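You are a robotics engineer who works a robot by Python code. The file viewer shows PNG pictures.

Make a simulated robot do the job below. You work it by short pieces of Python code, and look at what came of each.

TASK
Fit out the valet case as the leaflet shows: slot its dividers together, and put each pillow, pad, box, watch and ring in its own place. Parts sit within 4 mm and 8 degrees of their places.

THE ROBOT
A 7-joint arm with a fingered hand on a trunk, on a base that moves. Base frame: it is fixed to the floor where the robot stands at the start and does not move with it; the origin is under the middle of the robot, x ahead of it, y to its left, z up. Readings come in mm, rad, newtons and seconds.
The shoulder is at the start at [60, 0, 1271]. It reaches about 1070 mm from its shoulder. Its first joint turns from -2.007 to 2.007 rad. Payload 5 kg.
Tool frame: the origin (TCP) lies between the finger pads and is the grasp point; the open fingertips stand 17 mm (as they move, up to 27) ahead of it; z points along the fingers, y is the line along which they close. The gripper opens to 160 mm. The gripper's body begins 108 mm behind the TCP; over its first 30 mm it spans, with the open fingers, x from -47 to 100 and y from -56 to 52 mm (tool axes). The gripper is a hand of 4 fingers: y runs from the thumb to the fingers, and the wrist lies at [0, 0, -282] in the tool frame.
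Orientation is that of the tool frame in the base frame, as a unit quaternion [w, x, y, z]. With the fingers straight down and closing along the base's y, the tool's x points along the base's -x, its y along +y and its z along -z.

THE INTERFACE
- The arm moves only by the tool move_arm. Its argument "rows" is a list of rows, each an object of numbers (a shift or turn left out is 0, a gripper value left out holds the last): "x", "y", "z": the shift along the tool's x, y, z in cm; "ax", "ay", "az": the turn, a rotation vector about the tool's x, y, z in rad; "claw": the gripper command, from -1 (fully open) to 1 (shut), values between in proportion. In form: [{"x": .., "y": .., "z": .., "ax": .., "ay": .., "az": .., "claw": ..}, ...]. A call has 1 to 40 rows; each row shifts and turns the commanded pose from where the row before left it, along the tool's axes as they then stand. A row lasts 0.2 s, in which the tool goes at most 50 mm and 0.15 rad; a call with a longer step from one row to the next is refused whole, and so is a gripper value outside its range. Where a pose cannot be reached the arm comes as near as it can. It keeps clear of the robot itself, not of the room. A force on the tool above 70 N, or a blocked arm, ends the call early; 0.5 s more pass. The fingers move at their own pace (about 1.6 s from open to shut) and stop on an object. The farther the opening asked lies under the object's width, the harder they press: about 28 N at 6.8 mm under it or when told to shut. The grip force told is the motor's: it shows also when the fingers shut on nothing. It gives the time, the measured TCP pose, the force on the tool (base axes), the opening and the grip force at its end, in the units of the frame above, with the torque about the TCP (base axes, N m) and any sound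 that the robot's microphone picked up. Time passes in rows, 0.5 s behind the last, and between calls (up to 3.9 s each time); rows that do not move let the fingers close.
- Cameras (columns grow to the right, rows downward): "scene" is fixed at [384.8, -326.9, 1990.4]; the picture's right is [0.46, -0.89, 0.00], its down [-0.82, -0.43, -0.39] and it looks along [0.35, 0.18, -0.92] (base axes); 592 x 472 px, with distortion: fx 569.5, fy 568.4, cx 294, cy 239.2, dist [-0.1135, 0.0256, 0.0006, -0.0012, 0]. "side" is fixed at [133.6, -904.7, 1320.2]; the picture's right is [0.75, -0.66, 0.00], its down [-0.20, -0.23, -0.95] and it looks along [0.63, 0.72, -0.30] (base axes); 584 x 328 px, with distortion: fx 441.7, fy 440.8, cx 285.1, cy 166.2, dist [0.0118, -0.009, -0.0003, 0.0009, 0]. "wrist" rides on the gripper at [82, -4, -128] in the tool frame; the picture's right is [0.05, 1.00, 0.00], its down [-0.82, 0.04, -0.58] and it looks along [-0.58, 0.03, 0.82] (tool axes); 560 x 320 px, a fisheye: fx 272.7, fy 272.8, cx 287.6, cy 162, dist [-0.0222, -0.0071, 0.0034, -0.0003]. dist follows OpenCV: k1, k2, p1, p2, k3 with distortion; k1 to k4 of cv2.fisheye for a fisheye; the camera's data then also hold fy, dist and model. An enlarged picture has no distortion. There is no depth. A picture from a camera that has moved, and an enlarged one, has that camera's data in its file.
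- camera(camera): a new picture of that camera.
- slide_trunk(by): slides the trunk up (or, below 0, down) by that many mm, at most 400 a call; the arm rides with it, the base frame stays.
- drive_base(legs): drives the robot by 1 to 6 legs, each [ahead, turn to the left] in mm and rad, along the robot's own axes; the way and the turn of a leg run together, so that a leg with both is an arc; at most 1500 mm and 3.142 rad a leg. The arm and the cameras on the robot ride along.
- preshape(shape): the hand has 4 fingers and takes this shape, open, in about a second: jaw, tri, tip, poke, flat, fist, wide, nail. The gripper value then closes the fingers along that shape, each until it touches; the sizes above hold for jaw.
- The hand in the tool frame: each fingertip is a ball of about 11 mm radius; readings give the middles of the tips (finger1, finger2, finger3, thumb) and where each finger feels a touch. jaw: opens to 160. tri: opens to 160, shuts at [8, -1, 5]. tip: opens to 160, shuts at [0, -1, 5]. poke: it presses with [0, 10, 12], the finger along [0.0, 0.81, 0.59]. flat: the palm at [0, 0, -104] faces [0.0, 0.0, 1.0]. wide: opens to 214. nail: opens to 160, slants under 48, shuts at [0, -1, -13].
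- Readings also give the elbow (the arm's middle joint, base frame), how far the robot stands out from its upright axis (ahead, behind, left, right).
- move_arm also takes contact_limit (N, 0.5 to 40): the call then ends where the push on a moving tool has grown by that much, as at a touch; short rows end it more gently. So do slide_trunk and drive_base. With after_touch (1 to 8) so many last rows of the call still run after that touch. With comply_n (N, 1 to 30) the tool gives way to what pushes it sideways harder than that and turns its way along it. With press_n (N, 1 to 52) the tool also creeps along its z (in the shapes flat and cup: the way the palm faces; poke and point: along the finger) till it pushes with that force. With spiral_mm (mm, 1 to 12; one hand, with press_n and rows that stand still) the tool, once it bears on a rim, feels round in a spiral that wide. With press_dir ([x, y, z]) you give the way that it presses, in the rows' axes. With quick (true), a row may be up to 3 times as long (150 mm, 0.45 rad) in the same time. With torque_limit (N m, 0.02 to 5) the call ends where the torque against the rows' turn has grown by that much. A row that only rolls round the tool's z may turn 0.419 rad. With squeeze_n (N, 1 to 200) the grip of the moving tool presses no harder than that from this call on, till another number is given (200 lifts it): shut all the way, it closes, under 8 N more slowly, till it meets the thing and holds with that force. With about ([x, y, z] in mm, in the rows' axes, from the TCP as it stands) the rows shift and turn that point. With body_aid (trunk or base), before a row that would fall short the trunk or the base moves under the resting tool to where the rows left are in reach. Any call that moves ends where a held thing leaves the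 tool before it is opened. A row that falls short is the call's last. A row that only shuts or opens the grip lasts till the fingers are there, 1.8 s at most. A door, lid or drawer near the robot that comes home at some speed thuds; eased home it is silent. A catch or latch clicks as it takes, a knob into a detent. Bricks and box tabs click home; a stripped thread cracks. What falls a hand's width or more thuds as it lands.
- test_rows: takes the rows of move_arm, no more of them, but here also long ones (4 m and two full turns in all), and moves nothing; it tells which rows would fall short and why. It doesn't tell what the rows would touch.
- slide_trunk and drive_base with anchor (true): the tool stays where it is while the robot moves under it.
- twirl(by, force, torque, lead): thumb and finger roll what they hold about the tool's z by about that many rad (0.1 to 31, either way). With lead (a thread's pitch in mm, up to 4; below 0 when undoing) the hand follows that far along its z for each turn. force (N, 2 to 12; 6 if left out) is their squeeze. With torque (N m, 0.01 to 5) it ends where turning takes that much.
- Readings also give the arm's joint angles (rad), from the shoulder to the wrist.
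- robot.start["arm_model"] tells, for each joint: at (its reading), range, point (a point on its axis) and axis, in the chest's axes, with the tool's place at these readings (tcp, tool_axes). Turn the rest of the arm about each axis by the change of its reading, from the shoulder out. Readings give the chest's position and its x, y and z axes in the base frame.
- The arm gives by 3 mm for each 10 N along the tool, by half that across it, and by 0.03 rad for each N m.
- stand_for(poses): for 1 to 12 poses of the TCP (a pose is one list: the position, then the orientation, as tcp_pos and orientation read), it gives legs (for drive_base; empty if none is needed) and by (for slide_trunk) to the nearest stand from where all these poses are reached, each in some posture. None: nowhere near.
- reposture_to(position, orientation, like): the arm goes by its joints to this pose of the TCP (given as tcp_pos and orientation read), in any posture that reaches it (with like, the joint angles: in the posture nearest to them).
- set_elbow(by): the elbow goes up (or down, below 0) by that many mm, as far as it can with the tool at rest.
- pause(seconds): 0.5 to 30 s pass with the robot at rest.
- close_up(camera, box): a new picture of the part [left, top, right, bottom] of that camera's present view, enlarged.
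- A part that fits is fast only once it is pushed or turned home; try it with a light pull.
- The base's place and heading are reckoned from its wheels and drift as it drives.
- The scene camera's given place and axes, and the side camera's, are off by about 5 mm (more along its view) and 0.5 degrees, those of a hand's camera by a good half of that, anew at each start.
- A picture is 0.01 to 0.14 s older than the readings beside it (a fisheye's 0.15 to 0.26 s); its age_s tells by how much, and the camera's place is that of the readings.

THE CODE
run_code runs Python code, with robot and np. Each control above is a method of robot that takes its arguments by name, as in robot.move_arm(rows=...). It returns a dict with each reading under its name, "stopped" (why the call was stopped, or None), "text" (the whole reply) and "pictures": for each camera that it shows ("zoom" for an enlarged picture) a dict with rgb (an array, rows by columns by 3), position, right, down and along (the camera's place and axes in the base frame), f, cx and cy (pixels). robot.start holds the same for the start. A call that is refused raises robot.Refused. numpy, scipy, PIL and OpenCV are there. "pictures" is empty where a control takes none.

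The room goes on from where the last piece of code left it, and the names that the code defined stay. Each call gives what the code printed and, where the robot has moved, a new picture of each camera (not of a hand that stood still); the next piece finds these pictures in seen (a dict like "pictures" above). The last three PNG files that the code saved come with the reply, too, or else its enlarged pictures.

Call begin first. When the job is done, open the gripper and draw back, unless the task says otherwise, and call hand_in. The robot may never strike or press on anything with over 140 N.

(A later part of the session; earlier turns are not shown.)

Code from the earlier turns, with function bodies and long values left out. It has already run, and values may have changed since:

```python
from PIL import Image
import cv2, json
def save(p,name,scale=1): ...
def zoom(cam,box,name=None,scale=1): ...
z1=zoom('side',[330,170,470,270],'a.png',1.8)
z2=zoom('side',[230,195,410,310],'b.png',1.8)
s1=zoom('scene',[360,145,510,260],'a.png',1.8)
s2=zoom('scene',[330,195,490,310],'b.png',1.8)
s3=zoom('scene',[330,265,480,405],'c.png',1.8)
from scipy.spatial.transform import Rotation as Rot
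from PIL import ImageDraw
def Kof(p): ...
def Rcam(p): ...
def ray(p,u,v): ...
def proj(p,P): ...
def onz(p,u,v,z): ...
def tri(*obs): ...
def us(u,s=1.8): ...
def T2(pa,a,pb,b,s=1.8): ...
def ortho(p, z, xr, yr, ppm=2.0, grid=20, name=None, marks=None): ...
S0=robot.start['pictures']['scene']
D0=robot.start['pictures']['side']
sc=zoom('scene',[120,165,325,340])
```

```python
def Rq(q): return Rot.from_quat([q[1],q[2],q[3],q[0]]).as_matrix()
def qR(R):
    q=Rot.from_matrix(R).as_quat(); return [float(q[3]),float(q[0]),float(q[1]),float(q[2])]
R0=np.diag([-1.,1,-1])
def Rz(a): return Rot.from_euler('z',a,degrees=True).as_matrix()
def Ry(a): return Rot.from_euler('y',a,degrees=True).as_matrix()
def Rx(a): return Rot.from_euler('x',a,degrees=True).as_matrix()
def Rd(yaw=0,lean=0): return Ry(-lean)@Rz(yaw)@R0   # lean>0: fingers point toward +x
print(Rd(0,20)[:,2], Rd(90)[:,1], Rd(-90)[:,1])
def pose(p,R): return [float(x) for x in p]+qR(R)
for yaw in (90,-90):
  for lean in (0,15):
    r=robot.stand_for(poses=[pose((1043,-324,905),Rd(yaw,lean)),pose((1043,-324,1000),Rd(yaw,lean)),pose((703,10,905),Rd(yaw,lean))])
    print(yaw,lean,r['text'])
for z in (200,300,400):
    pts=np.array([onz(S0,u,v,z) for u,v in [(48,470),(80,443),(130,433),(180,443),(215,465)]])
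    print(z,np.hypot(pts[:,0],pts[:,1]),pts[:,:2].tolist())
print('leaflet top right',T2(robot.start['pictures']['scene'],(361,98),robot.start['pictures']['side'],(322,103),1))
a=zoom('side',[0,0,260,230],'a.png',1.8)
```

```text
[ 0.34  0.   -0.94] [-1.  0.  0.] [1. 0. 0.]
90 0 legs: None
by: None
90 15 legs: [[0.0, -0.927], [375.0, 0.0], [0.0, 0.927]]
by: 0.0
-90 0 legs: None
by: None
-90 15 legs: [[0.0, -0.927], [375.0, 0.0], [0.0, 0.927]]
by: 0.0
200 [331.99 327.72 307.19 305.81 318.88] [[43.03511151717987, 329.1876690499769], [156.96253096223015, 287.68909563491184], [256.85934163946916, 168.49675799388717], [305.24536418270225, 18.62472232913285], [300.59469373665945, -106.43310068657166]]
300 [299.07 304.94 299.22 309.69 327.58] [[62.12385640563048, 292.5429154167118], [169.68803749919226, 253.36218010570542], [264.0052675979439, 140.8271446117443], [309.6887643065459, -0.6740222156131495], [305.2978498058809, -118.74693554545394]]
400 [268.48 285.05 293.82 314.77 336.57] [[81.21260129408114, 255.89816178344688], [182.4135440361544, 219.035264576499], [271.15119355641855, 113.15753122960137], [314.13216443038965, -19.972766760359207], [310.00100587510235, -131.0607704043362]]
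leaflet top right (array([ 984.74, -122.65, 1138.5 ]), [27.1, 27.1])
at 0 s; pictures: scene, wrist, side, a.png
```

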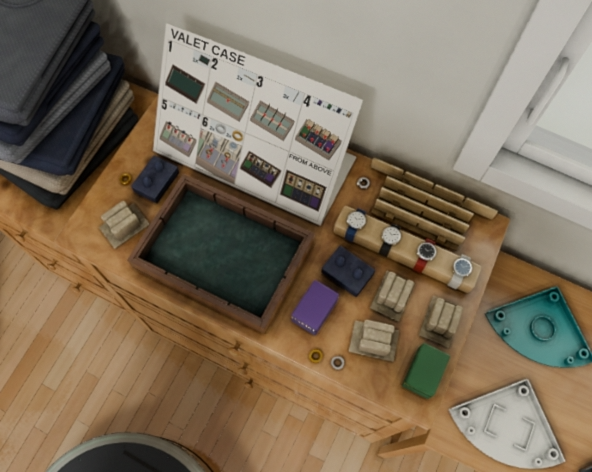

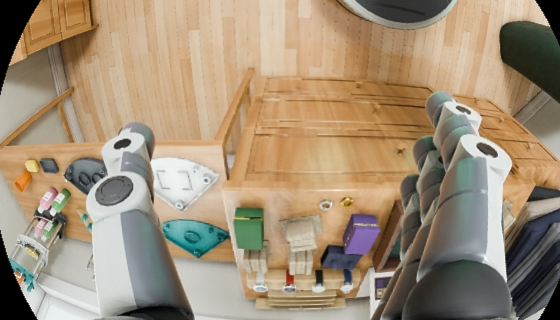

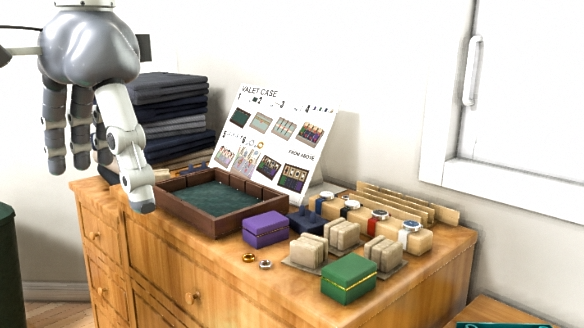

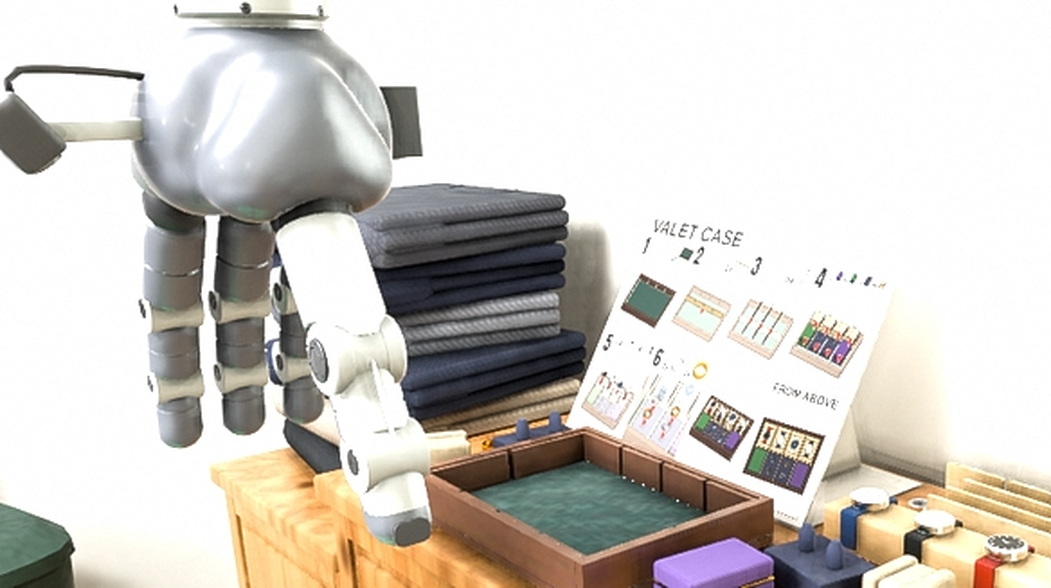

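```python
FIX={'scene':S0,'side':D0}
def zat(cam,P,half=50,base=None):
    b=base or FIX[cam]
    u,v=proj(b,P)[0]; H,W=b['rgb'].shape[:2]
    hw=half; hh=half*H/W
    u=min(max(u,hw),W-hw); v=min(max(v,hh),H-hh)
    return robot.close_up(camera=cam,box=[float(u-hw),float(v-hh),float(u+hw),float(v+hh)])['pictures']['zoom']
REF={}
pts0={'caseBL':(800,150,915),'caseBR':(805,-135,915),'caseFL':(605,145,915),'caseFR':(610,-140,915),'caseC':(703,8,915),'caseL':(703,150,915),'caseR':(706,-135,915),'caseB':(803,10,915),'caseF':(605,6,915),
'pad1':(785,-240,900),'pad2':(775,225,900),'pil1':(785,-345,900),'pil2':(783,-455,900),'pil3':(685,-350,900),'pil4':(655,230,900),
'purple':(680,-217,900),'green':(668,-462,900),'rg1':(602,-262,878),'rs1':(609,-306,878),'rg2':(755,297,878),'rs2':(992,-180,878),
'wblue':(882,-211,927),'wblack':(884,-290,927),'wred':(886,-368,927),'wwhite':(888,-446,927),'rackL':(1000,-220,910),'rackC':(1000,-325,910),'rackR':(1000,-430,910)}
for k,P in pts0.items():
    REF[k]={'scene':zat('scene',P,48),'side':zat('side',P,48)}
def sheet(ps,name,cols=2,scale=1):
    ims=[np.asarray(p['rgb'] if isinstance(p,dict) else p).astype(np.uint8) for p in ps]
    h=max(i.shape[0] for i in ims);w=max(i.shape[1] for i in ims); rows=(len(ims)+cols-1)//cols
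    S=np.zeros((h*rows,w*cols,3),np.uint8)
    for k,i in enumerate(ims): S[(k//cols)*h:(k//cols)*h+i.shape[0],(k%cols)*w:(k%cols)*w+i.shape[1]]=i
    save(S,name,scale)
sheet([REF['caseFR']['scene'],REF['caseBR']['scene'],REF['caseFR']['side'],REF['caseBR']['side']],'a.png')
sheet([REF['caseBL']['scene'],REF['caseL']['scene'],REF['caseBL']['side'],REF['caseL']['side']],'b.png')
sheet([REF['pad1']['scene'],REF['rackC']['scene'],REF['pad1']['side'],REF['rackC']['side']],'c.png')
print(REF['pad1']['scene']['rgb'].shape,REF['pad1']['side']['rgb'].shape)
```

```text
(476, 592, 3) (327, 584, 3)
at 0 s; pictures: a.png, b.png, c.png
```

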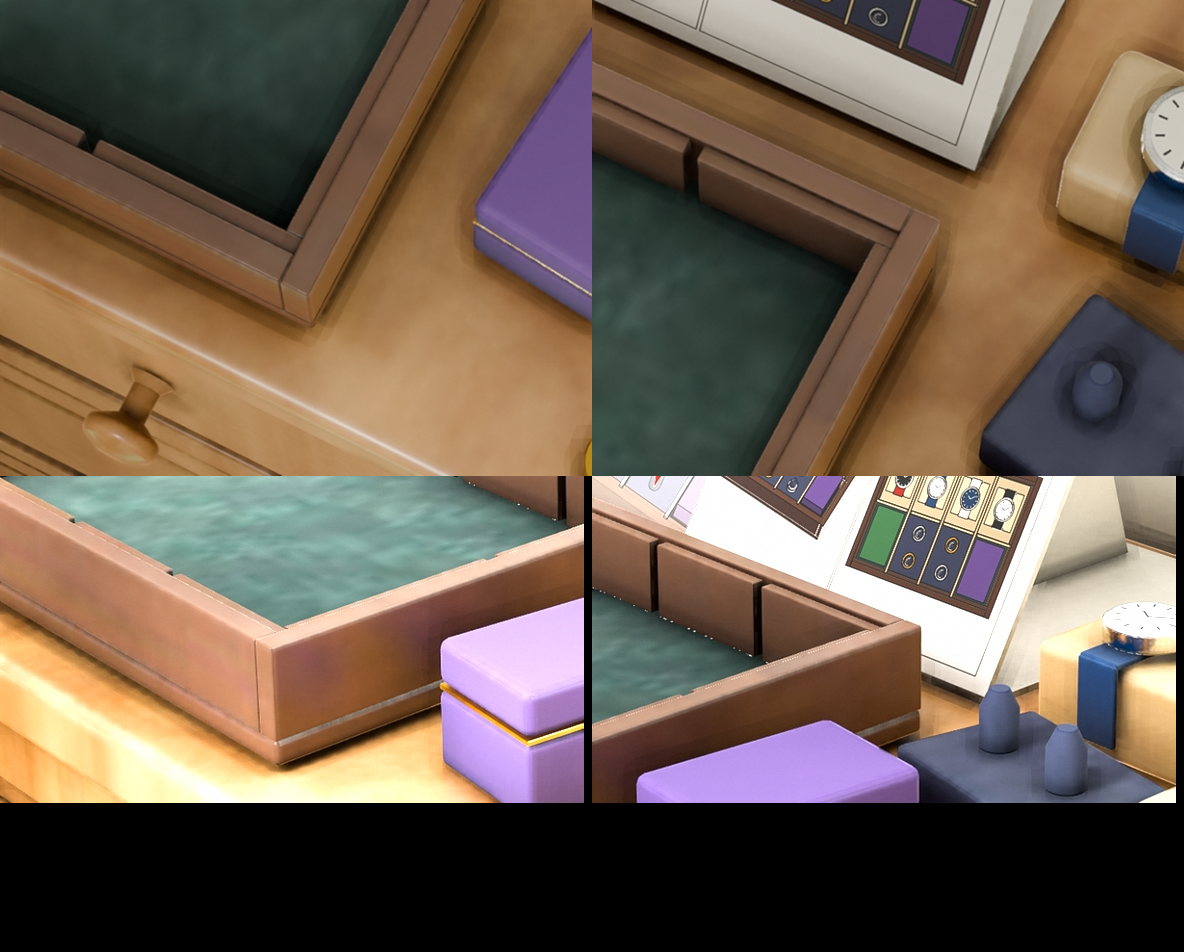

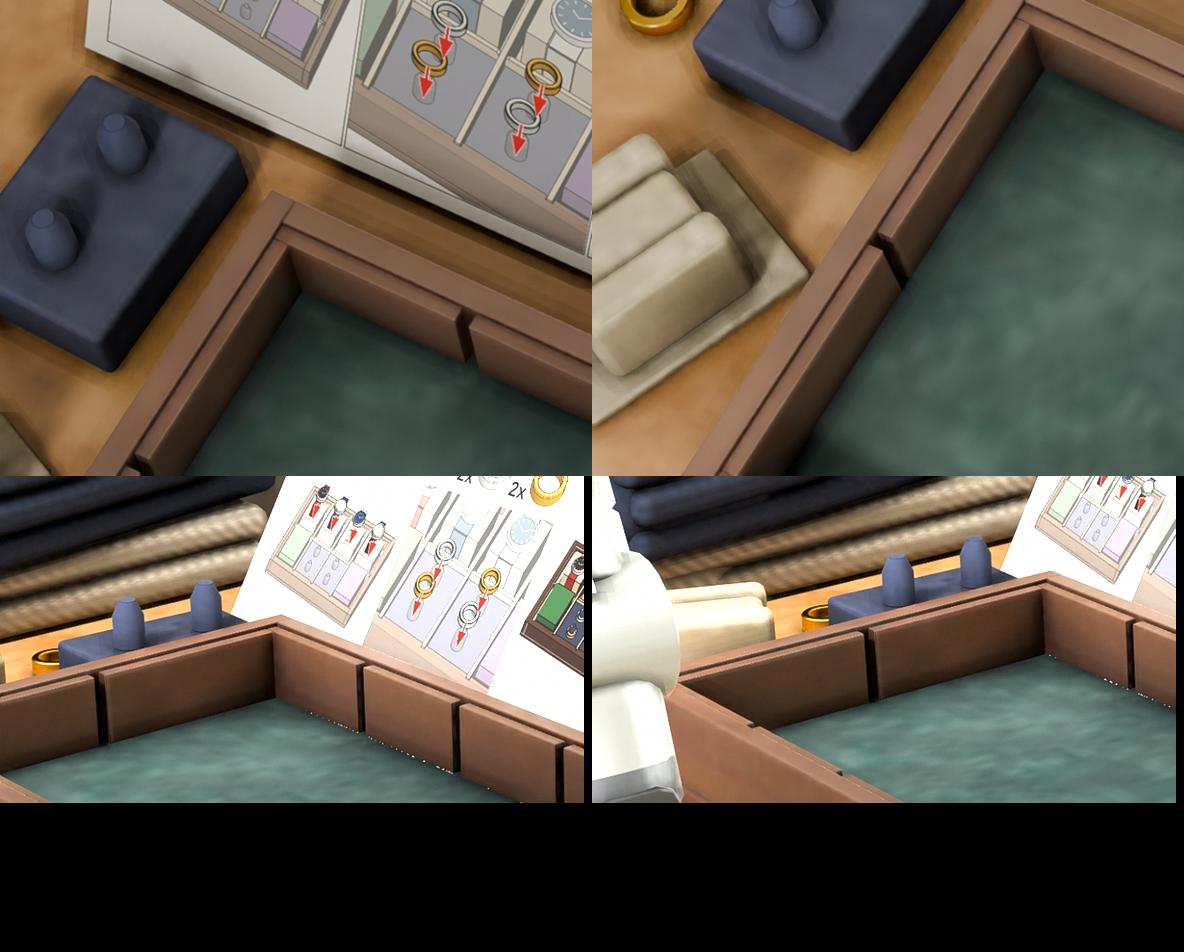

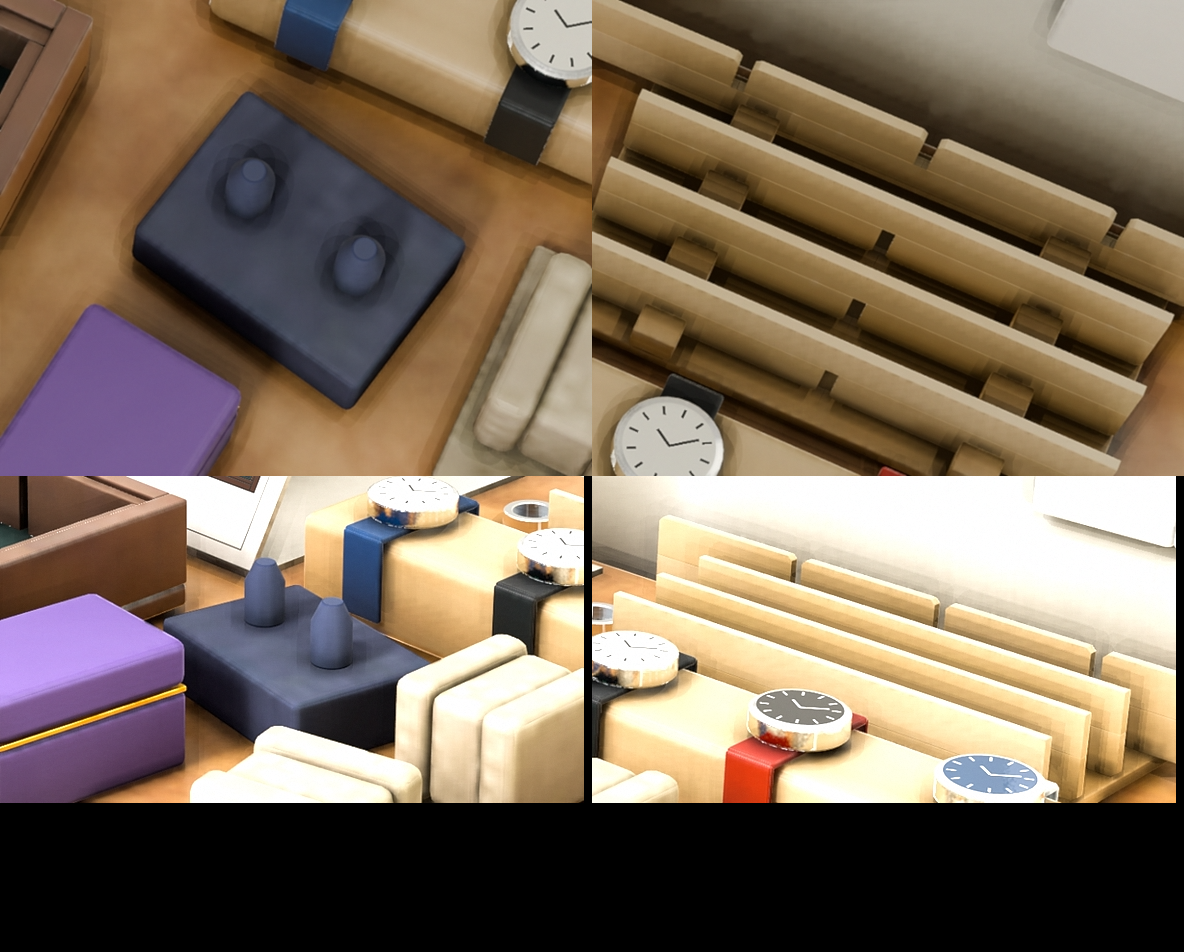

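```python
def TR(k,a,b):
    P,e=tri((REF[k]['scene'],a[0]%592,a[1]%476),(REF[k]['side'],b[0]%592,b[1]%476)); return P,e
print('FR outer top',TR('caseFR',(307,291),(273,641)))
print('FR bottom',TR('caseFR',(312,325),(279,765)))
print('BR outer top',TR('caseBR',(939,218),(921,623)))
print('BL outer top',TR('caseBL',(274,190),(279,616)))
print('BL inner top',TR('caseBL',(290,249),(274,632)))
print('BL floor',TR('caseBL',(302,291),(275,697)))
print('peg',TR('pad1',(254,169),(265,561)),TR('pad1',(365,247),(332,601)))
print('peg2',TR('caseBL',(113,122),(205,582)),TR('caseBL',(42,217),(125,599)))
print('pad corner',TR('pad1',(137,232),(163,619)),TR('pad1',(465,243),(432,660)))
print('knob',tri((S0,236,349),(D0,195,298)))
print('leaflet top right',tri((S0,361,98),(D0,319,103)),tri((S0,166,25),(D0,244,82)))
```

```text
FR outer top (array([ 594.46, -152.58,  923.34]), [0.2, 0.2])
FR bottom (array([ 595.03, -151.36,  873.99]), [0.2, 0.2])
BR outer top (array([ 815.16, -147.78,  923.55]), [1.1, 1.1])
BL outer top (array([807.42, 166.27, 922.17]), [3.2, 3.2])
BL inner top (array([791.46, 148.47, 921.47]), [1.8, 1.8])
BL floor (array([791.66, 150.61, 887.72]), [2.0, 2.0])
peg (array([ 790.73, -219.61,  924.47]), [0.7, 0.7]) (array([ 783.27, -263.28,  924.22]), [0.5, 0.5])
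peg2 (array([803.6 , 229.55, 925.68]), [2.4, 2.4]) (array([759.29, 230.83, 925.58]), [3.0, 3.0])
pad corner (array([ 762.17, -192.63,  899.65]), [0.4, 0.4]) (array([ 808.35, -290.8 ,  902.21]), [0.3, 0.3])
knob (array([567.22, -85.25, 705.72]), [3.2, 3.2])
leaflet top right (array([ 979.69, -121.29, 1140.37]), [30.8, 30.8]) (array([ 991.4 ,  273.36, 1146.72]), [1.7, 1.7])
at 0 s; pictures: none, as the robot has not moved
```

```python
ST={'r':robot.start}
def upd(r):
    ST['r']=r; ST['p']=np.array(r['tcp_pos'],float); ST['R']=Rq(r['orientation']); return r
upd(robot.start)
CMD={'p':ST['p'].copy(),'R':ST['R'].copy()}
def sync(): CMD['p']=ST['p'].copy(); CMD['R']=ST['R'].copy()
def mkrows(p0,Ra,p1,Rb,step=40,astep=0.12,claw=None,n=None):
    p0=np.array(p0,float);p1=np.array(p1,float)
    rv=Rot.from_matrix(Ra.T@Rb).as_rotvec()
    n=n or max(1,int(np.ceil(max(np.linalg.norm(p1-p0)/step,np.linalg.norm(rv)/astep)-1e-6)))
    rows=[];R=Ra.copy()
    for i in range(n):
        d=R.T@((p1-p0)/n)/10; a=rv/n
        row=dict(x=float(d[0]),y=float(d[1]),z=float(d[2]),ax=float(a[0]),ay=float(a[1]),az=float(a[2]))
        if claw is not None: row['claw']=float(claw)
        rows.append(row); R=R@Rot.from_rotvec(a).as_matrix()
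    return rows
def brief(r,tag=''):
    e=Rot.from_matrix(ST['R']@CMD['R'].T).as_rotvec()
    print(tag,'p',ST['p'],'err',ST['p']-CMD['p'],'rot',np.degrees(e),'F',np.array(r['wrist_force']),'M',np.array(r['moment']),'w',r['width'],'g',r['grasp_force'],'stop',r['stopped'])
    extra=[l for l in r['text'].split('\n') if not any(l.startswith(k) for k in ('clock','tcp_pos','orientation','wrist_force','moment','width','grasp_force','shape','fingertips','joint angles','elbow','trunk travel','robot x','stands out','chest','at '))]
    if extra: print('    ',extra)
def path(wps,step=40,astep=0.12,claw=None,tail=0,quiet=False,**kw):
    rows=[];p,R=CMD['p'],CMD['R']
    for w in wps:
        p1=np.array(w[0],float); R1=R if w[1] is None else w[1]
        rows+=mkrows(p,R,p1,R1,w[2] if len(w)>2 else step,astep,claw); p,R=p1,R1
    rows+=[{'x':0}]*tail
    while rows:
        r=upd(robot.move_arm(rows=rows[:40],**kw)); rows=rows[40:]
        if r['stopped']: break
    CMD['p'],CMD['R']=p,R
    if not quiet or r['stopped']: brief(r)
    if r['stopped']: sync()
    return r
def go(p,R=None,**kw): return path([(p,R)],**kw)
def test(wps):
    rows=[];p,R=CMD['p'],CMD['R']
    for w in wps:
        p1=np.array(w[0],float); R1=R if w[1] is None else w[1]
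        rows+=mkrows(p,R,p1,R1,n=1); p,R=p1,R1
    return robot.test_rows(rows=rows)['text']
print(onz(robot.start['pictures']['wrist'],250,70,0))
print(test([((440,-300,1200),R0),((440,0,1200),R0)]))
```

```text
[ 592.94 -572.55    0.  ]
every row is in reach
fingertips at the last pose, as now bent (base frame): [[410.0, 89.0, 1193.0], [440.0, 89.0, 1193.0], [470.0, 89.0, 1193.0], [440.0, -93.0, 1196.0]]
at 0 s; pictures: scene, wrist, side
```

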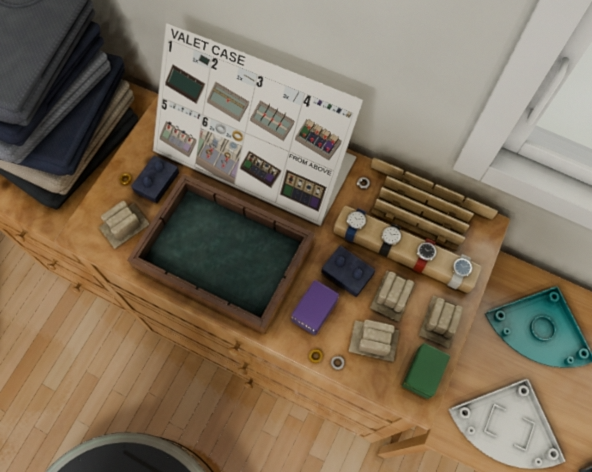

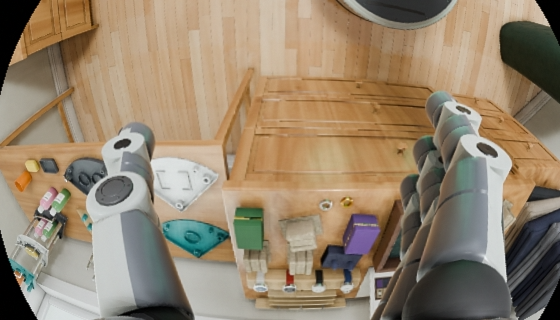

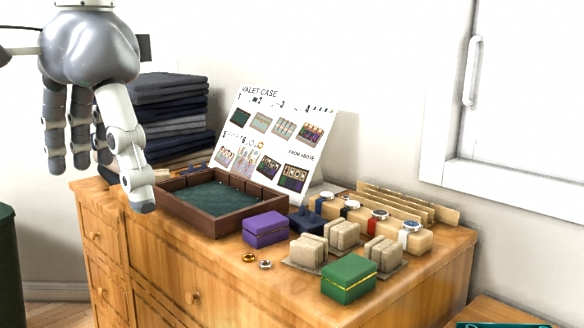

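```python
r=path([((440,-300,1200),R0),((440,0,1200),R0)])
print(r['joint angles'],r['elbow'],r['stands out'])
a=np.arctan2(-240,222); L=np.hypot(240,222)
r=upd(robot.drive_base(legs=[[0,float(a)],[float(L),0],[0,float(-a)]])); sync()
print(r['text'])
```

```text
p [ 439.7   -2.9 1200.8] err [-0.3 -2.9  0.8] rot [-0.23  0.   -0.11] F [ 0.5 -0.1 -0.7] M [ 0.    0.   -0.01] w 160.3 g 0.0 stop None
     ["joints allow a turn about the tool's z of: [5.236, -1.047]"]
[1.258, -0.096, 1.206, 2.164, -0.227, 1.19, -2.004] [86.2, 34.2, 1656.5] [502.0, 302.0, 345.0, 345.0]
clock: 9.6
tcp_pos: [669.0, -250.5, 1201.2]
orientation: [0.0, 0.007, 1.0, 0.0]
wrist_force: [-0.1, 0.2, 0.1]
moment: [0.05, -0.02, 0.02]
width: 160.3
grasp_force: 0.0
shape: jaw
fingertips: [[30.7, 90.2, 5.5], [0.2, 90.5, 6.4], [-29.2, 89.4, 5.7], [0.5, -91.8, 4.7]]
joint angles: [1.255, -0.096, 1.199, 2.166, -0.222, 1.189, -2.011]
elbow: [316.1, -209.9, 1654.6]
trunk travel left (down, up): [-880.0, 110.0]
robot x, y, heading: [231.7, -242.8, -0.017]
stands out: [502.0, 302.0, 345.0, 345.0]
chest position: [229.0, -241.6, 1269.9]
chest axes: [[0.9999, -0.0132, 0.0], [0.0132, 0.9999, 0.0], [0.0, 0.0, 1.0]]
at 10 s; pictures: scene, wrist, side
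```

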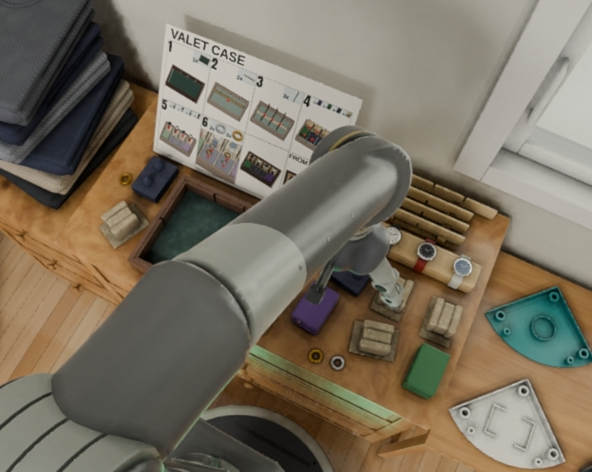

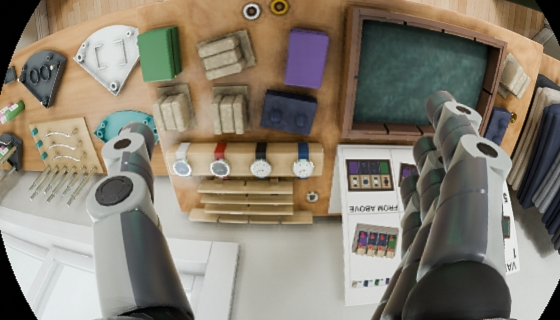

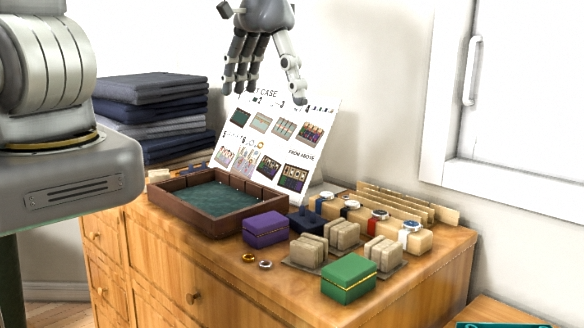

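```python
def claw_for(w,full=160): return 1-2*w/full
def grip(w=None,c=None,n=1,**kw):
    c=claw_for(w) if c is None else c
    r=upd(robot.move_arm(rows=[{'claw':float(c)}]+[{'x':0}]*n,**kw)); brief(r,'grip'); return r
def shape(s):
    r=upd(robot.preshape(shape=s)); print(s,r['width'],r['fingertips']); return r
r=go((650,-330,1100),Rd(45))
print(r['joint angles'])
ims=[]
def handzoom(): return zat('side',ST['p']+np.array([0,0,70]),130)
r=grip(14); print(r['fingertips']); ims.append(handzoom())
shape('tip'); r=grip(14); print(r['fingertips']); ims.append(handzoom())
shape('tri'); r=grip(14); print(r['fingertips']); ims.append(handzoom())
shape('nail'); r=grip(14); print(r['fingertips']); ims.append(handzoom())
sheet([i['rgb'][:,130:450] for i in ims],'a.png',2,1.7)
```

```text
p [ 651.5 -329.9 1098.5] err [ 1.5  0.1 -1.5] rot [-0.06 -0.15  0.39] F [ 0.3  0.6 -0.1] M [ 0.02 -0.01  0.02] w 160.3 g 0.1 stop None
     ["joints allow a turn about the tool's z of: [5.76, -0.873]"]
[1.278, 0.251, 1.133, 2.307, -0.565, 0.874, -2.515]
grip p [ 651.6 -329.8 1098.9] err [ 1.6  0.2 -1.1] rot [-0.02 -0.26  0.03] F [ 0.  -0.8  0.1] M [ 0.04  0.   -0.02] w 14.3 g 0.1 stop None
     ['mean force: [0.04, 0.11, -0.22]', "joints allow a turn about the tool's z of: [5.76, -0.873]"]
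[[30.1, 15.7, 5.7], [-0.5, 16.4, 6.2], [-30.0, 16.7, 6.2], [-0.2, -18.2, 3.0]]
tip 159.9 [[29.4, 119.1, -9.6], [-0.3, 89.3, 6.6], [-30.1, 119.7, -10.7], [0.1, -86.9, 7.1]]
grip p [ 651.5 -329.8 1098.9] err [ 1.5  0.2 -1.1] rot [-0.02 -0.26  0.03] F [ 0.4 -1.   0.2] M [-0.01 -0.01  0.03] w 15.1 g 0.1 stop None
     ['mean force: [-0.21, -0.08, 0.05]', "joints allow a turn about the tool's z of: [5.76, -0.873]"]
[[29.8, 124.5, -14.3], [-1.2, 15.0, 5.9], [-30.5, 123.9, -14.0], [-0.3, -20.2, 3.8]]
tri 159.8 [[29.8, 90.6, 5.9], [0.1, 88.6, 6.9], [-30.5, 123.9, -14.0], [-0.3, -90.0, 5.7]]
grip p [ 651.5 -329.8 1098.9] err [ 1.5  0.2 -1.1] rot [-0.02 -0.26  0.03] F [ 0.3  0.4 -1.1] M [-0.01  0.    0.  ] w 14.0 g 0.1 stop None
     ['mean force: [-0.01, -0.03, -0.02]', "joints allow a turn about the tool's z of: [5.76, -0.873]"]
[[29.8, 15.0, 6.1], [-0.4, 15.9, 6.6], [-30.1, 122.7, -13.1], [-0.6, -19.2, 3.5]]
nail 160.0 [[29.7, 119.5, -11.4], [-0.3, 88.9, 6.5], [-29.7, 125.1, -14.9], [-0.2, -89.5, 6.5]]
grip p [ 651.5 -329.8 1098.9] err [ 1.5  0.2 -1.1] rot [-0.02 -0.26  0.03] F [-0.1 -1.7  0. ] M [-0.04 -0.03 -0.01] w 14.8 g 0.0 stop None
     ['mean force: [0.1, -0.02, -0.1]', "joints allow a turn about the tool's z of: [5.76, -0.873]"]
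[[29.9, 121.3, -11.3], [-0.3, 18.7, -11.7], [-29.7, 125.1, -14.9], [0.1, -20.4, -13.1]]
at 28 s; pictures: scene, wrist, side, a.png
```

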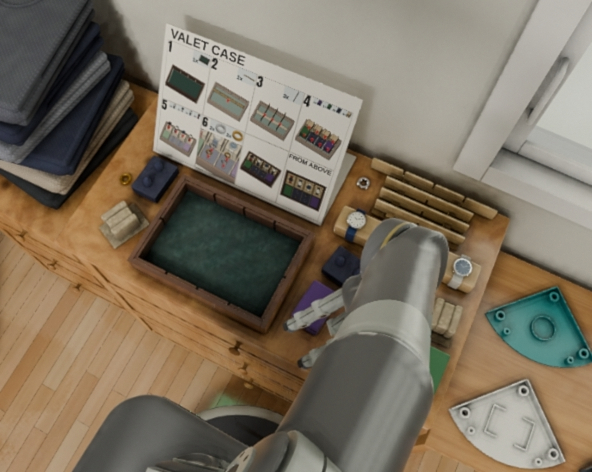

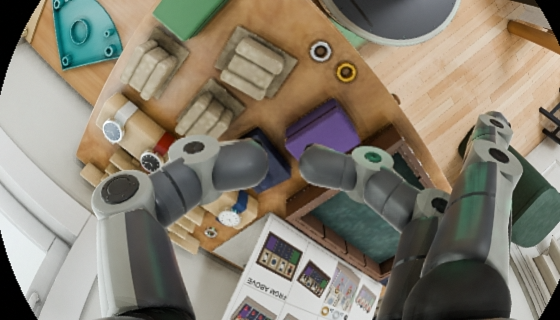

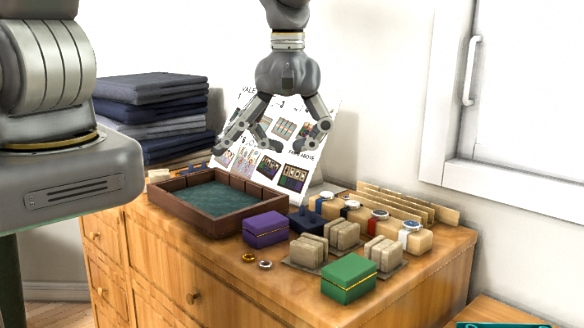

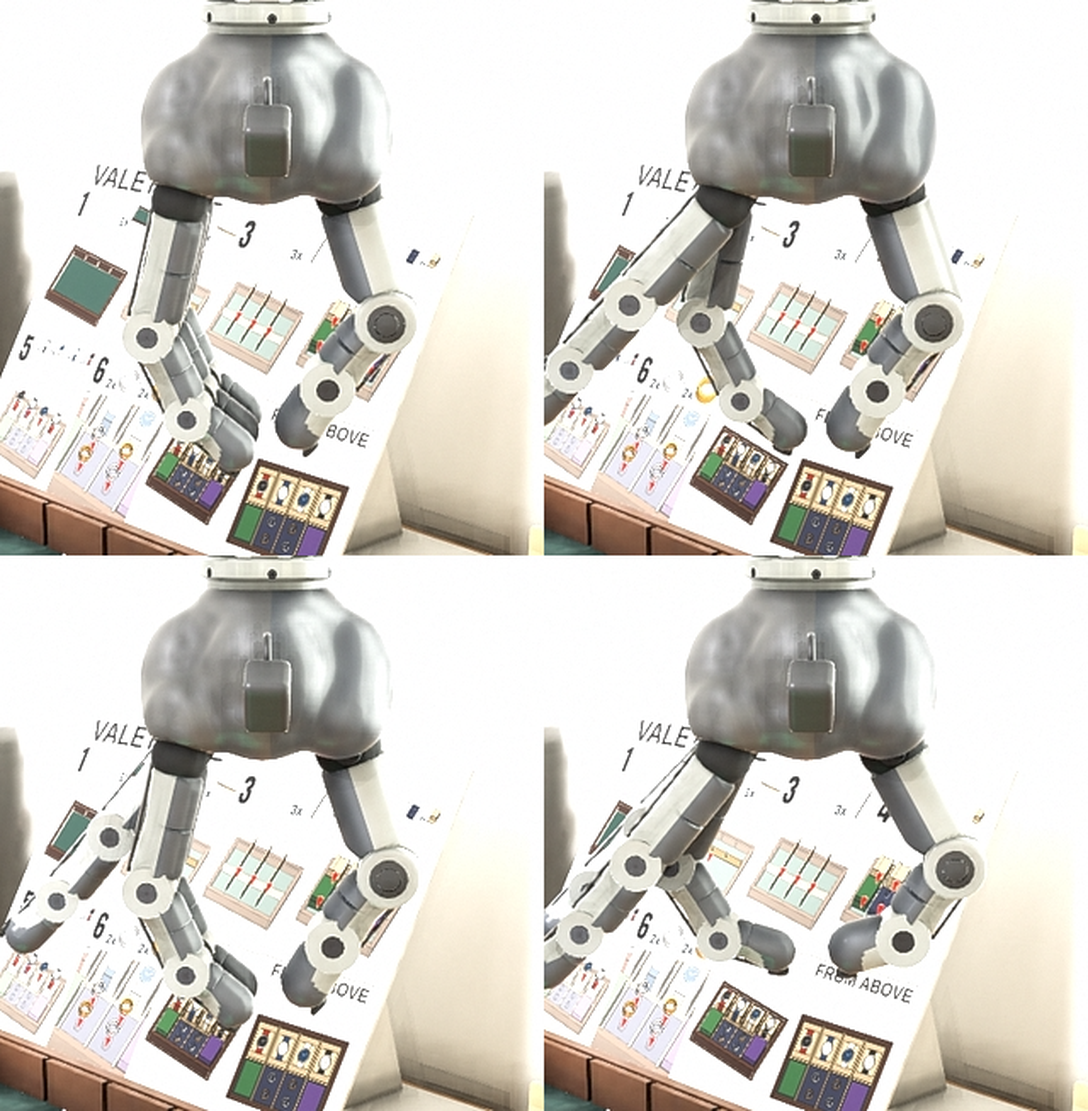

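```python
import time
HAND=ims
def onplane(p,u,v,P0,n):
    o,d=ray(p,u,v); return o+d*((np.array(P0)-o)@n)/(d@n)
def toolpt(p,u,v,xt=0):
    P=onplane(p,u,v,ST['p']+ST['R'][:,0]*xt,ST['R'][:,0]); return ST['R'].T@(P-ST['p'])
def hp(i,u,v,xt=0): return toolpt(HAND[i],us(u%544,1.7)+130,us(v%555.9,1.7),xt)
for n,(u,v) in dict(MCP=(735,205),PIP=(700,322),DIP=(739,401),tip=(785,428),T0=(890,205),T1=(930,322),T2=(876,390),Ttip=(848,425)).items():
    print(n,hp(1,u,v,10 if n in('PIP','DIP','T1','T2') else 0))
shape('jaw')
t=time.time()
r=go((840,-290,1080),Rd(0,25)); print(r['joint angles'],time.time()-t)
t=time.time(); w=robot.camera(camera='wrist')['pictures']['wrist']; print(time.time()-t)
print({a:b for a,b in w.items() if a!='rgb'})
t=time.time(); z=zat('wrist',(1075,-346,951),90,w); print(time.time()-t)
print({a:b for a,b in z.items() if a!='rgb'})
save(z,'a.png',2)
```

```text
MCP [  -0.     38.89 -103.76]
PIP [ 10.    55.08 -50.78]
DIP [ 10.    37.42 -12.92]
tip [-0.   16.49  2.96]
T0 [  -0.    -32.45 -104.19]
T1 [ 10.   -51.66 -51.9 ]
T2 [ 10.   -27.09 -19.14]
Ttip [ -0.   -13.71   1.02]
jaw 160.0 [[30.3, 92.5, 6.1], [0.5, 87.9, 7.0], [-30.3, 90.8, 5.8], [0.1, -88.7, 5.8]]
 p [ 841.6 -289.9 1078.9] err [ 1.6  0.1 -1.1] rot [-0.06  0.18 -0.25] F [ 0.2 -0.4  0. ] M [ 0.   -0.04 -0.03] w 159.9 g 0.1 stop None
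     ["joints allow a turn about the tool's z of: [6.109, -2.094]"]
[0.578, 0.387, 0.546, 2.15, -0.677, 0.302, -1.216] 1.8049554824829102
1.9188597202301025
{'position': array([ 713.1, -292.3, 1160.7]), 'right': array([-0.04,  1.  , -0.02]), 'down': array([0.5 , 0.04, 0.87]), 'along': array([ 0.87,  0.03, -0.5 ]), 'f': 272.7, 'cx': 287.6, 'cy': 162.0, 'fy': 272.8, 'dist': array([-0.02, -0.01,  0.  , -0.  ]), 'model': 'fisheye', 'age_s': 0.221}
1.5896000862121582
{'position': array([ 713.1, -292.3, 1160.7]), 'right': array([-0.04,  1.  , -0.02]), 'down': array([0.5 , 0.04, 0.87]), 'along': array([ 0.87,  0.03, -0.5 ]), 'f': 778.7, 'cx': 419.6, 'cy': 288.8, 'age_s': 0.221}
at 31 s; pictures: scene, wrist, side, a.png
```

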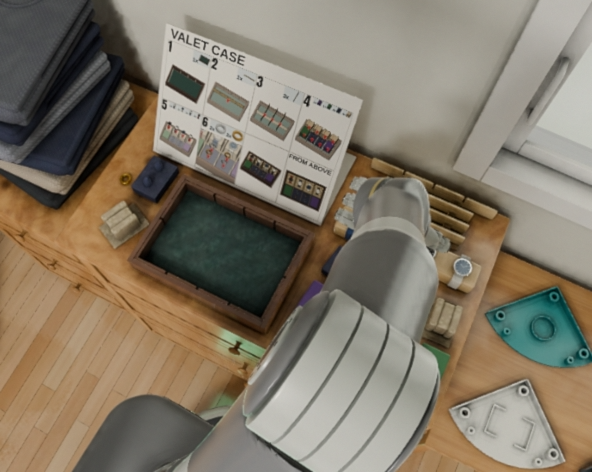

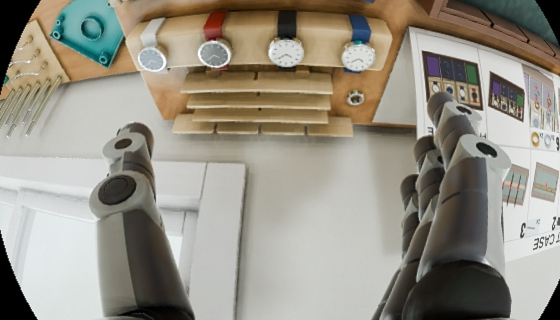

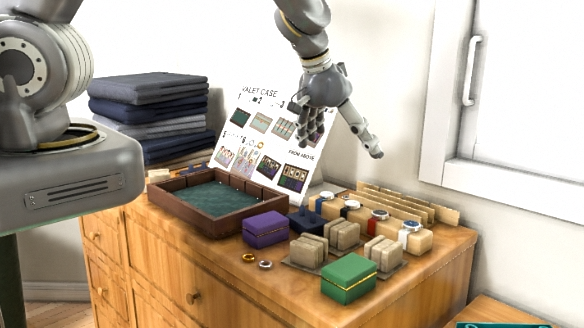

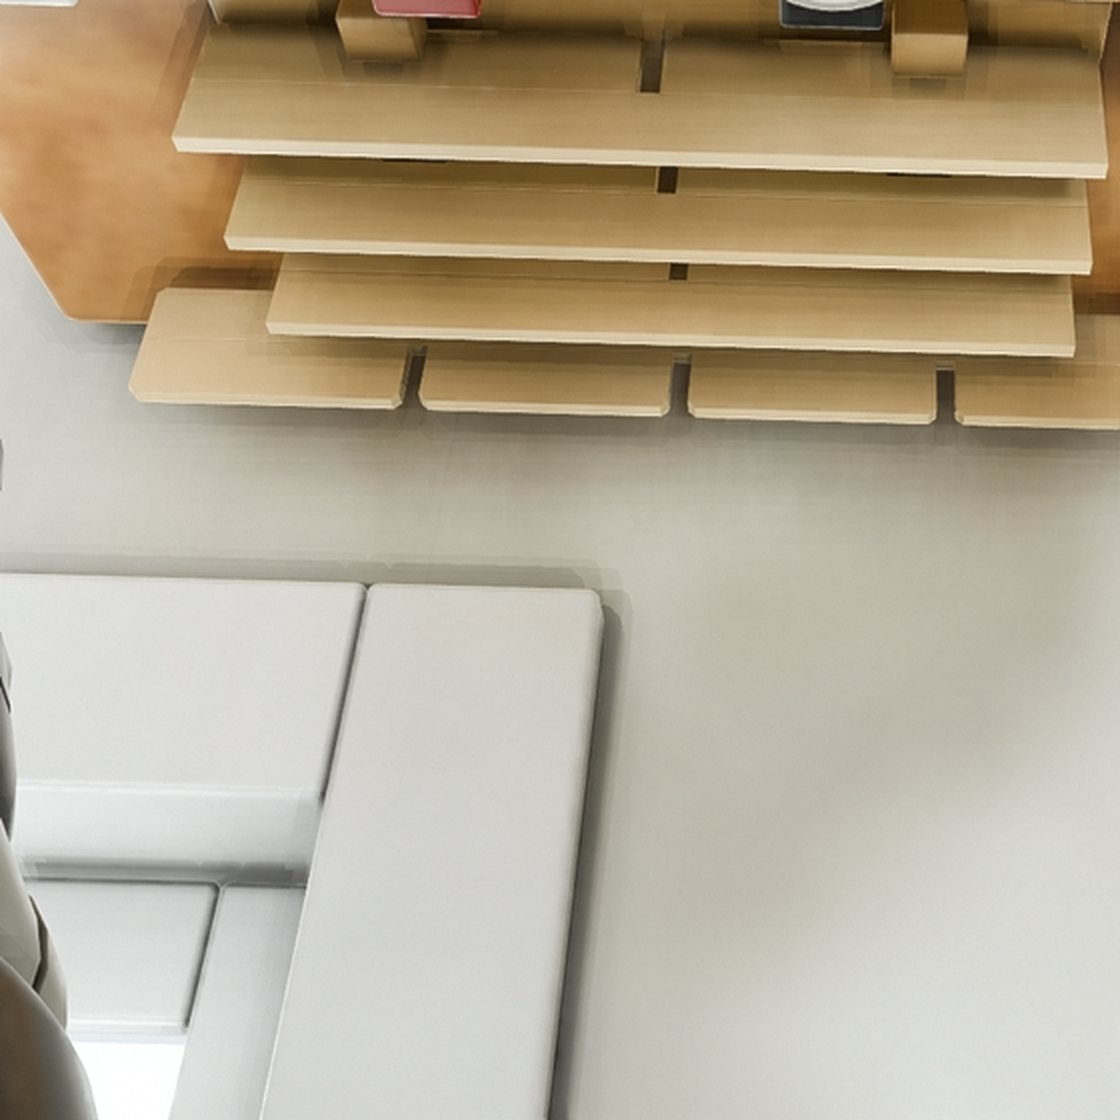

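```python
# leaflet plane (first guess)
LA=np.array([858.,-139,874]);LB=np.array([852.,288,874]);LC=np.array([991.,273,1147])
nL=np.cross(LB-LA,LC-LA);nL/=np.linalg.norm(nL)
if nL[0]>0:nL=-nL
LM={}
for k,P in dict(wblue=(881.9,-210.8,927),wblack=(883.8,-289.5,927),wred=(886,-367.7,927),wwhite=(888.2,-446,927)).items():
    LM[k]=dict(P=np.array(P,float),n=np.array([0,0,1.]),r=15)
for k,(u,v) in dict(above=(303,190),fin=(260,168),six=(219,133),five=(178,137),four=(322,137),two=(229,102),title=(200,42)).items():
    LM[k]=dict(P=onplane(S0,u,v,LA,nL),n=nL,r=28)
    print(k,LM[k]['P'])
VIEWS=[]
def wview(extra=()):
    w=robot.camera(camera='wrist')['pictures']['wrist']
    V=dict(full=w,p=ST['p'].copy(),R=ST['R'].copy(),cp=CMD['p'].copy(),cR=CMD['R'].copy(),z={})
    for k,L in list(LM.items())+[(k,dict(P=np.array(P,float),r=60)) for k,P in extra]:
        C=(L['P']-w['position'])@Rcam(w).T
        if C[2]<0.45*np.linalg.norm(C): continue
        u,v=proj(w,L['P'])[0]
        if 25<u<535 and 14<v<306:
            h=max(40,L['r']*1.5*272/np.linalg.norm(C))
            V['z'][k]=robot.close_up(camera='wrist',box=[float(max(0,u-h)),float(max(0,v-h)),float(min(560,u+h)),float(min(320,v+h))])['pictures']['zoom']
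    VIEWS.append(V); print(len(VIEWS)-1,list(V['z'])); return V
wview()
go((850,-330,1030),Rd(0)); wview()
go((860,-330,1030),Rd(-90)); wview()
go((830,-330,1030),Rd(-170)); wview()
print(ST['r']['joint angles'])
sheet([V['full'] for V in VIEWS],'a.png')
```

```text
above [888.19 -84.14 934.89]
fin [889.86  19.27 941.04]
six [906.86 125.58 977.43]
five [881.02 222.61 929.27]
four [ 950.34  -91.51 1056.95]
two [ 943.41  114.05 1048.99]
title [ 988.02  195.27 1138.99]
0 ['wblue', 'wblack', 'wred', 'wwhite', 'above', 'fin', 'four']
 p [ 848.4 -331.  1027.8] err [-1.6 -1.  -2.2] rot [-0.11  0.    0.  ] F [0.1 0.3 0.1] M [-0.03 -0.01 -0.04] w 159.9 g 0.0 stop None
     ["joints allow a turn about the tool's z of: [6.283, -1.571]"]
1 ['wblue', 'wblack', 'wred', 'wwhite', 'above', 'four']
 p [ 861.4 -330.3 1029.1] err [ 1.4 -0.3 -0.9] rot [-0.08  0.08 -0.  ] F [-1.3 -0.2 -1.1] M [ 0.02 -0.01  0.  ] w 159.9 g 0.1 stop None
     ["joints allow a turn about the tool's z of: [5.061, -3.142]"]
2 ['wblack', 'wred', 'wwhite']
 p [ 830.1 -329.5 1026.8] err [ 0.1  0.5 -3.2] rot [ 0.    0.   -0.13] F [-0.8 -0.3 -0.8] M [0.   0.01 0.01] w 159.9 g 0.1 stop None
     ["joints allow a turn about the tool's z of: [3.665, -4.538]"]
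3 ['wblack', 'wred', 'wwhite']
[0.084, 0.6, -0.08, 1.785, -0.166, 0.883, 0.953]
at 38 s; pictures: scene, wrist, side, a.png
```

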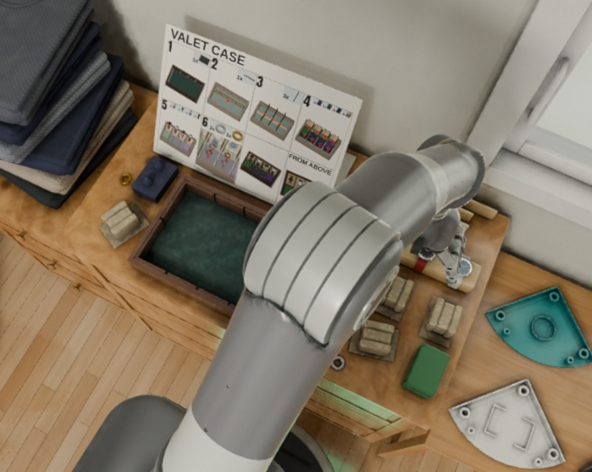

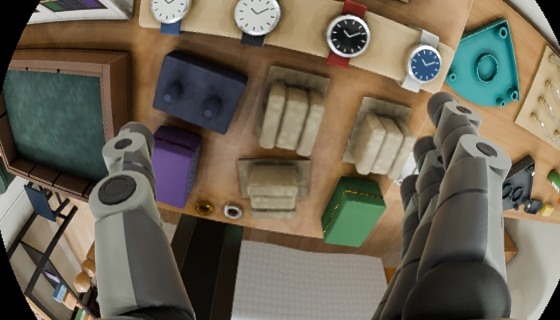

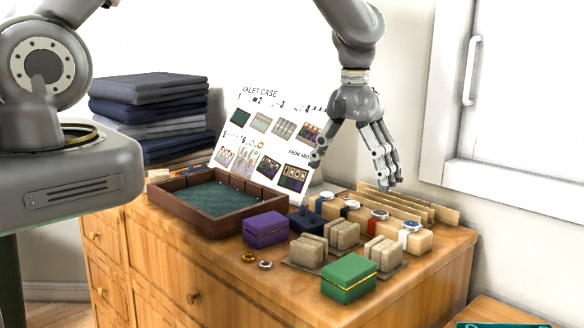

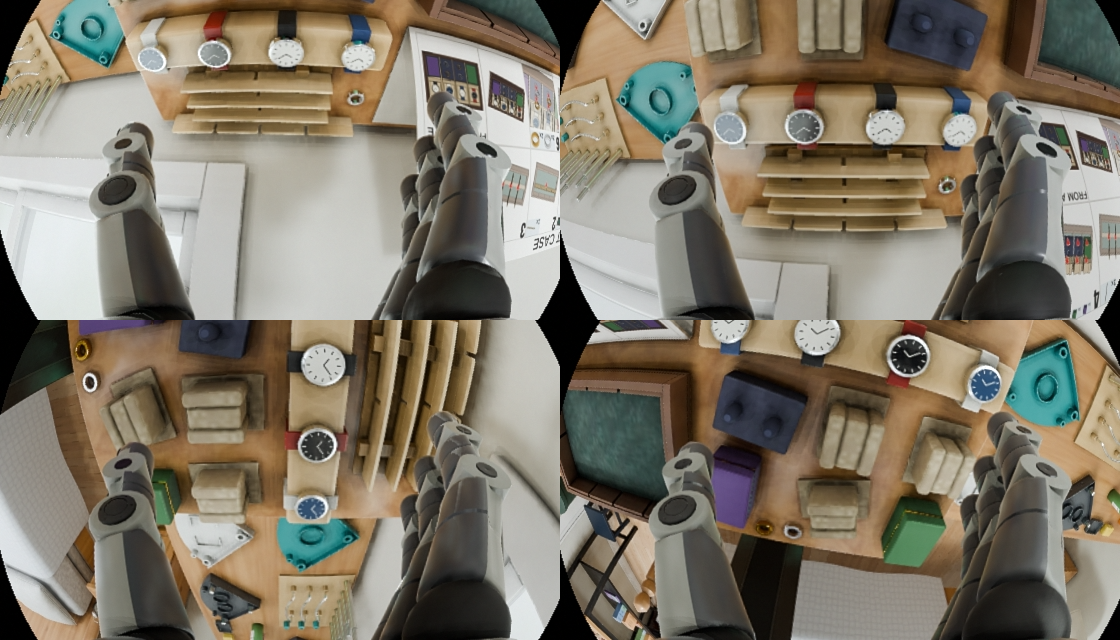

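```python
path([((860,-330,1040),Rd(-220)),((900,-360,1040),Rd(-270))]); wview([('frame',(1075,-346,960)),('rack',(1000,-325,910))])
path([((860,-330,1040),Rd(-200)),((860,-300,1040),Rd(-140)),((880,-290,1040),Rd(-70))]); wview([('frame',(1075,-346,960)),('rack',(1000,-325,910))])
path([((780,-250,1050),Rd(-30)),((730,-60,1040),Rd(0))]); wview([('caseR',(705,-135,923)),('caseB',(800,0,923))])
path([((730,120,1040),Rd(0))]); wview([('caseL',(700,150,923)),('caseB',(800,0,923))])
path([((700,60,1040),Rd(-60))]); wview([('caseR',(705,-135,923)),('caseB',(800,0,923))])
path([((700,-90,1040),Rd(45))]); wview([('caseL',(700,150,923)),('caseB',(800,0,923))])
print(ST['r']['joint angles'])
sheet([V['full'] for V in VIEWS[4:]],'a.png')
sheet([VIEWS[i]['z'][k] for i in (4,5) for k in ('frame','rack') if k in VIEWS[i]['z']],'b.png')
```

```text
p [ 900.  -361.1 1039.2] err [ 0.  -1.1 -0.8] rot [ 0.08  0.08 -0.  ] F [-0.8 -0.6 -0.6] M [-0.04 -0.03 -0.02] w 159.9 g 0.0 stop None
     ["joints allow a turn about the tool's z of: [1.92, -6.109]"]
4 ['wblue', 'wblack', 'wred', 'above', 'fin', 'frame', 'rack']
 p [ 880.  -293.  1037.8] err [ 0.  -3.  -2.2] rot [-0.25  0.04  0.2 ] F [ 0.6 -0.4 -0.5] M [-0.06 -0.01 -0.02] w 159.9 g 0.1 stop None
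     ["joints allow a turn about the tool's z of: [5.411, -2.793]"]
5 ['wblack', 'wred', 'wwhite', 'frame', 'rack']
 p [ 728.8  -61.7 1040.7] err [-1.2 -1.7  0.7] rot [-0.46  0.23  0.  ] F [-0.8  0.3  0. ] M [-0.03 -0.03  0.03] w 159.9 g 0.1 stop None
     ["joints allow a turn about the tool's z of: [6.109, -2.269]"]
6 ['wblue', 'wblack', 'wred', 'wwhite', 'above', 'fin', 'six', 'five', 'caseR', 'caseB']
 p [ 732.5  117.6 1040.4] err [ 2.5 -2.4  0.4] rot [-0.46  0.23 -0.34] F [-0.7 -0.3  0.1] M [ 0.04  0.   -0.01] w 159.9 g 0.0 stop None
     ["joints allow a turn about the tool's z of: [5.76, -2.269]"]
7 ['wblue', 'wblack', 'wred', 'above', 'fin', 'six', 'five', 'four', 'caseL', 'caseB']
 p [ 699.9   59.5 1037.6] err [-0.1 -0.5 -2.4] rot [0.  0.  0.1] F [-0.1  0.4  0.4] M [ 0.04  0.   -0.04] w 159.9 g 0.1 stop None
     ["joints allow a turn about the tool's z of: [4.712, -3.491]"]
8 ['wblue', 'wblack', 'above', 'fin', 'six', 'five', 'two', 'caseR', 'caseB']
 p [ 700.2  -91.1 1038.4] err [ 0.2 -1.1 -1.6] rot [-0.11 -0.04 -0.08] F [-0.6 -0.9 -0.1] M [-0.05  0.01 -0.03] w 159.9 g 0.0 stop None
     ["joints allow a turn about the tool's z of: [6.283, -1.396]"]
9 ['wblue', 'wblack', 'wred', 'above', 'fin', 'six', 'five', 'four', 'caseL', 'caseB']
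[0.344, 0.513, 0.824, 2.15, -0.803, 0.829, -1.712]
at 58 s; pictures: scene, wrist, side, a.png, b.png
```

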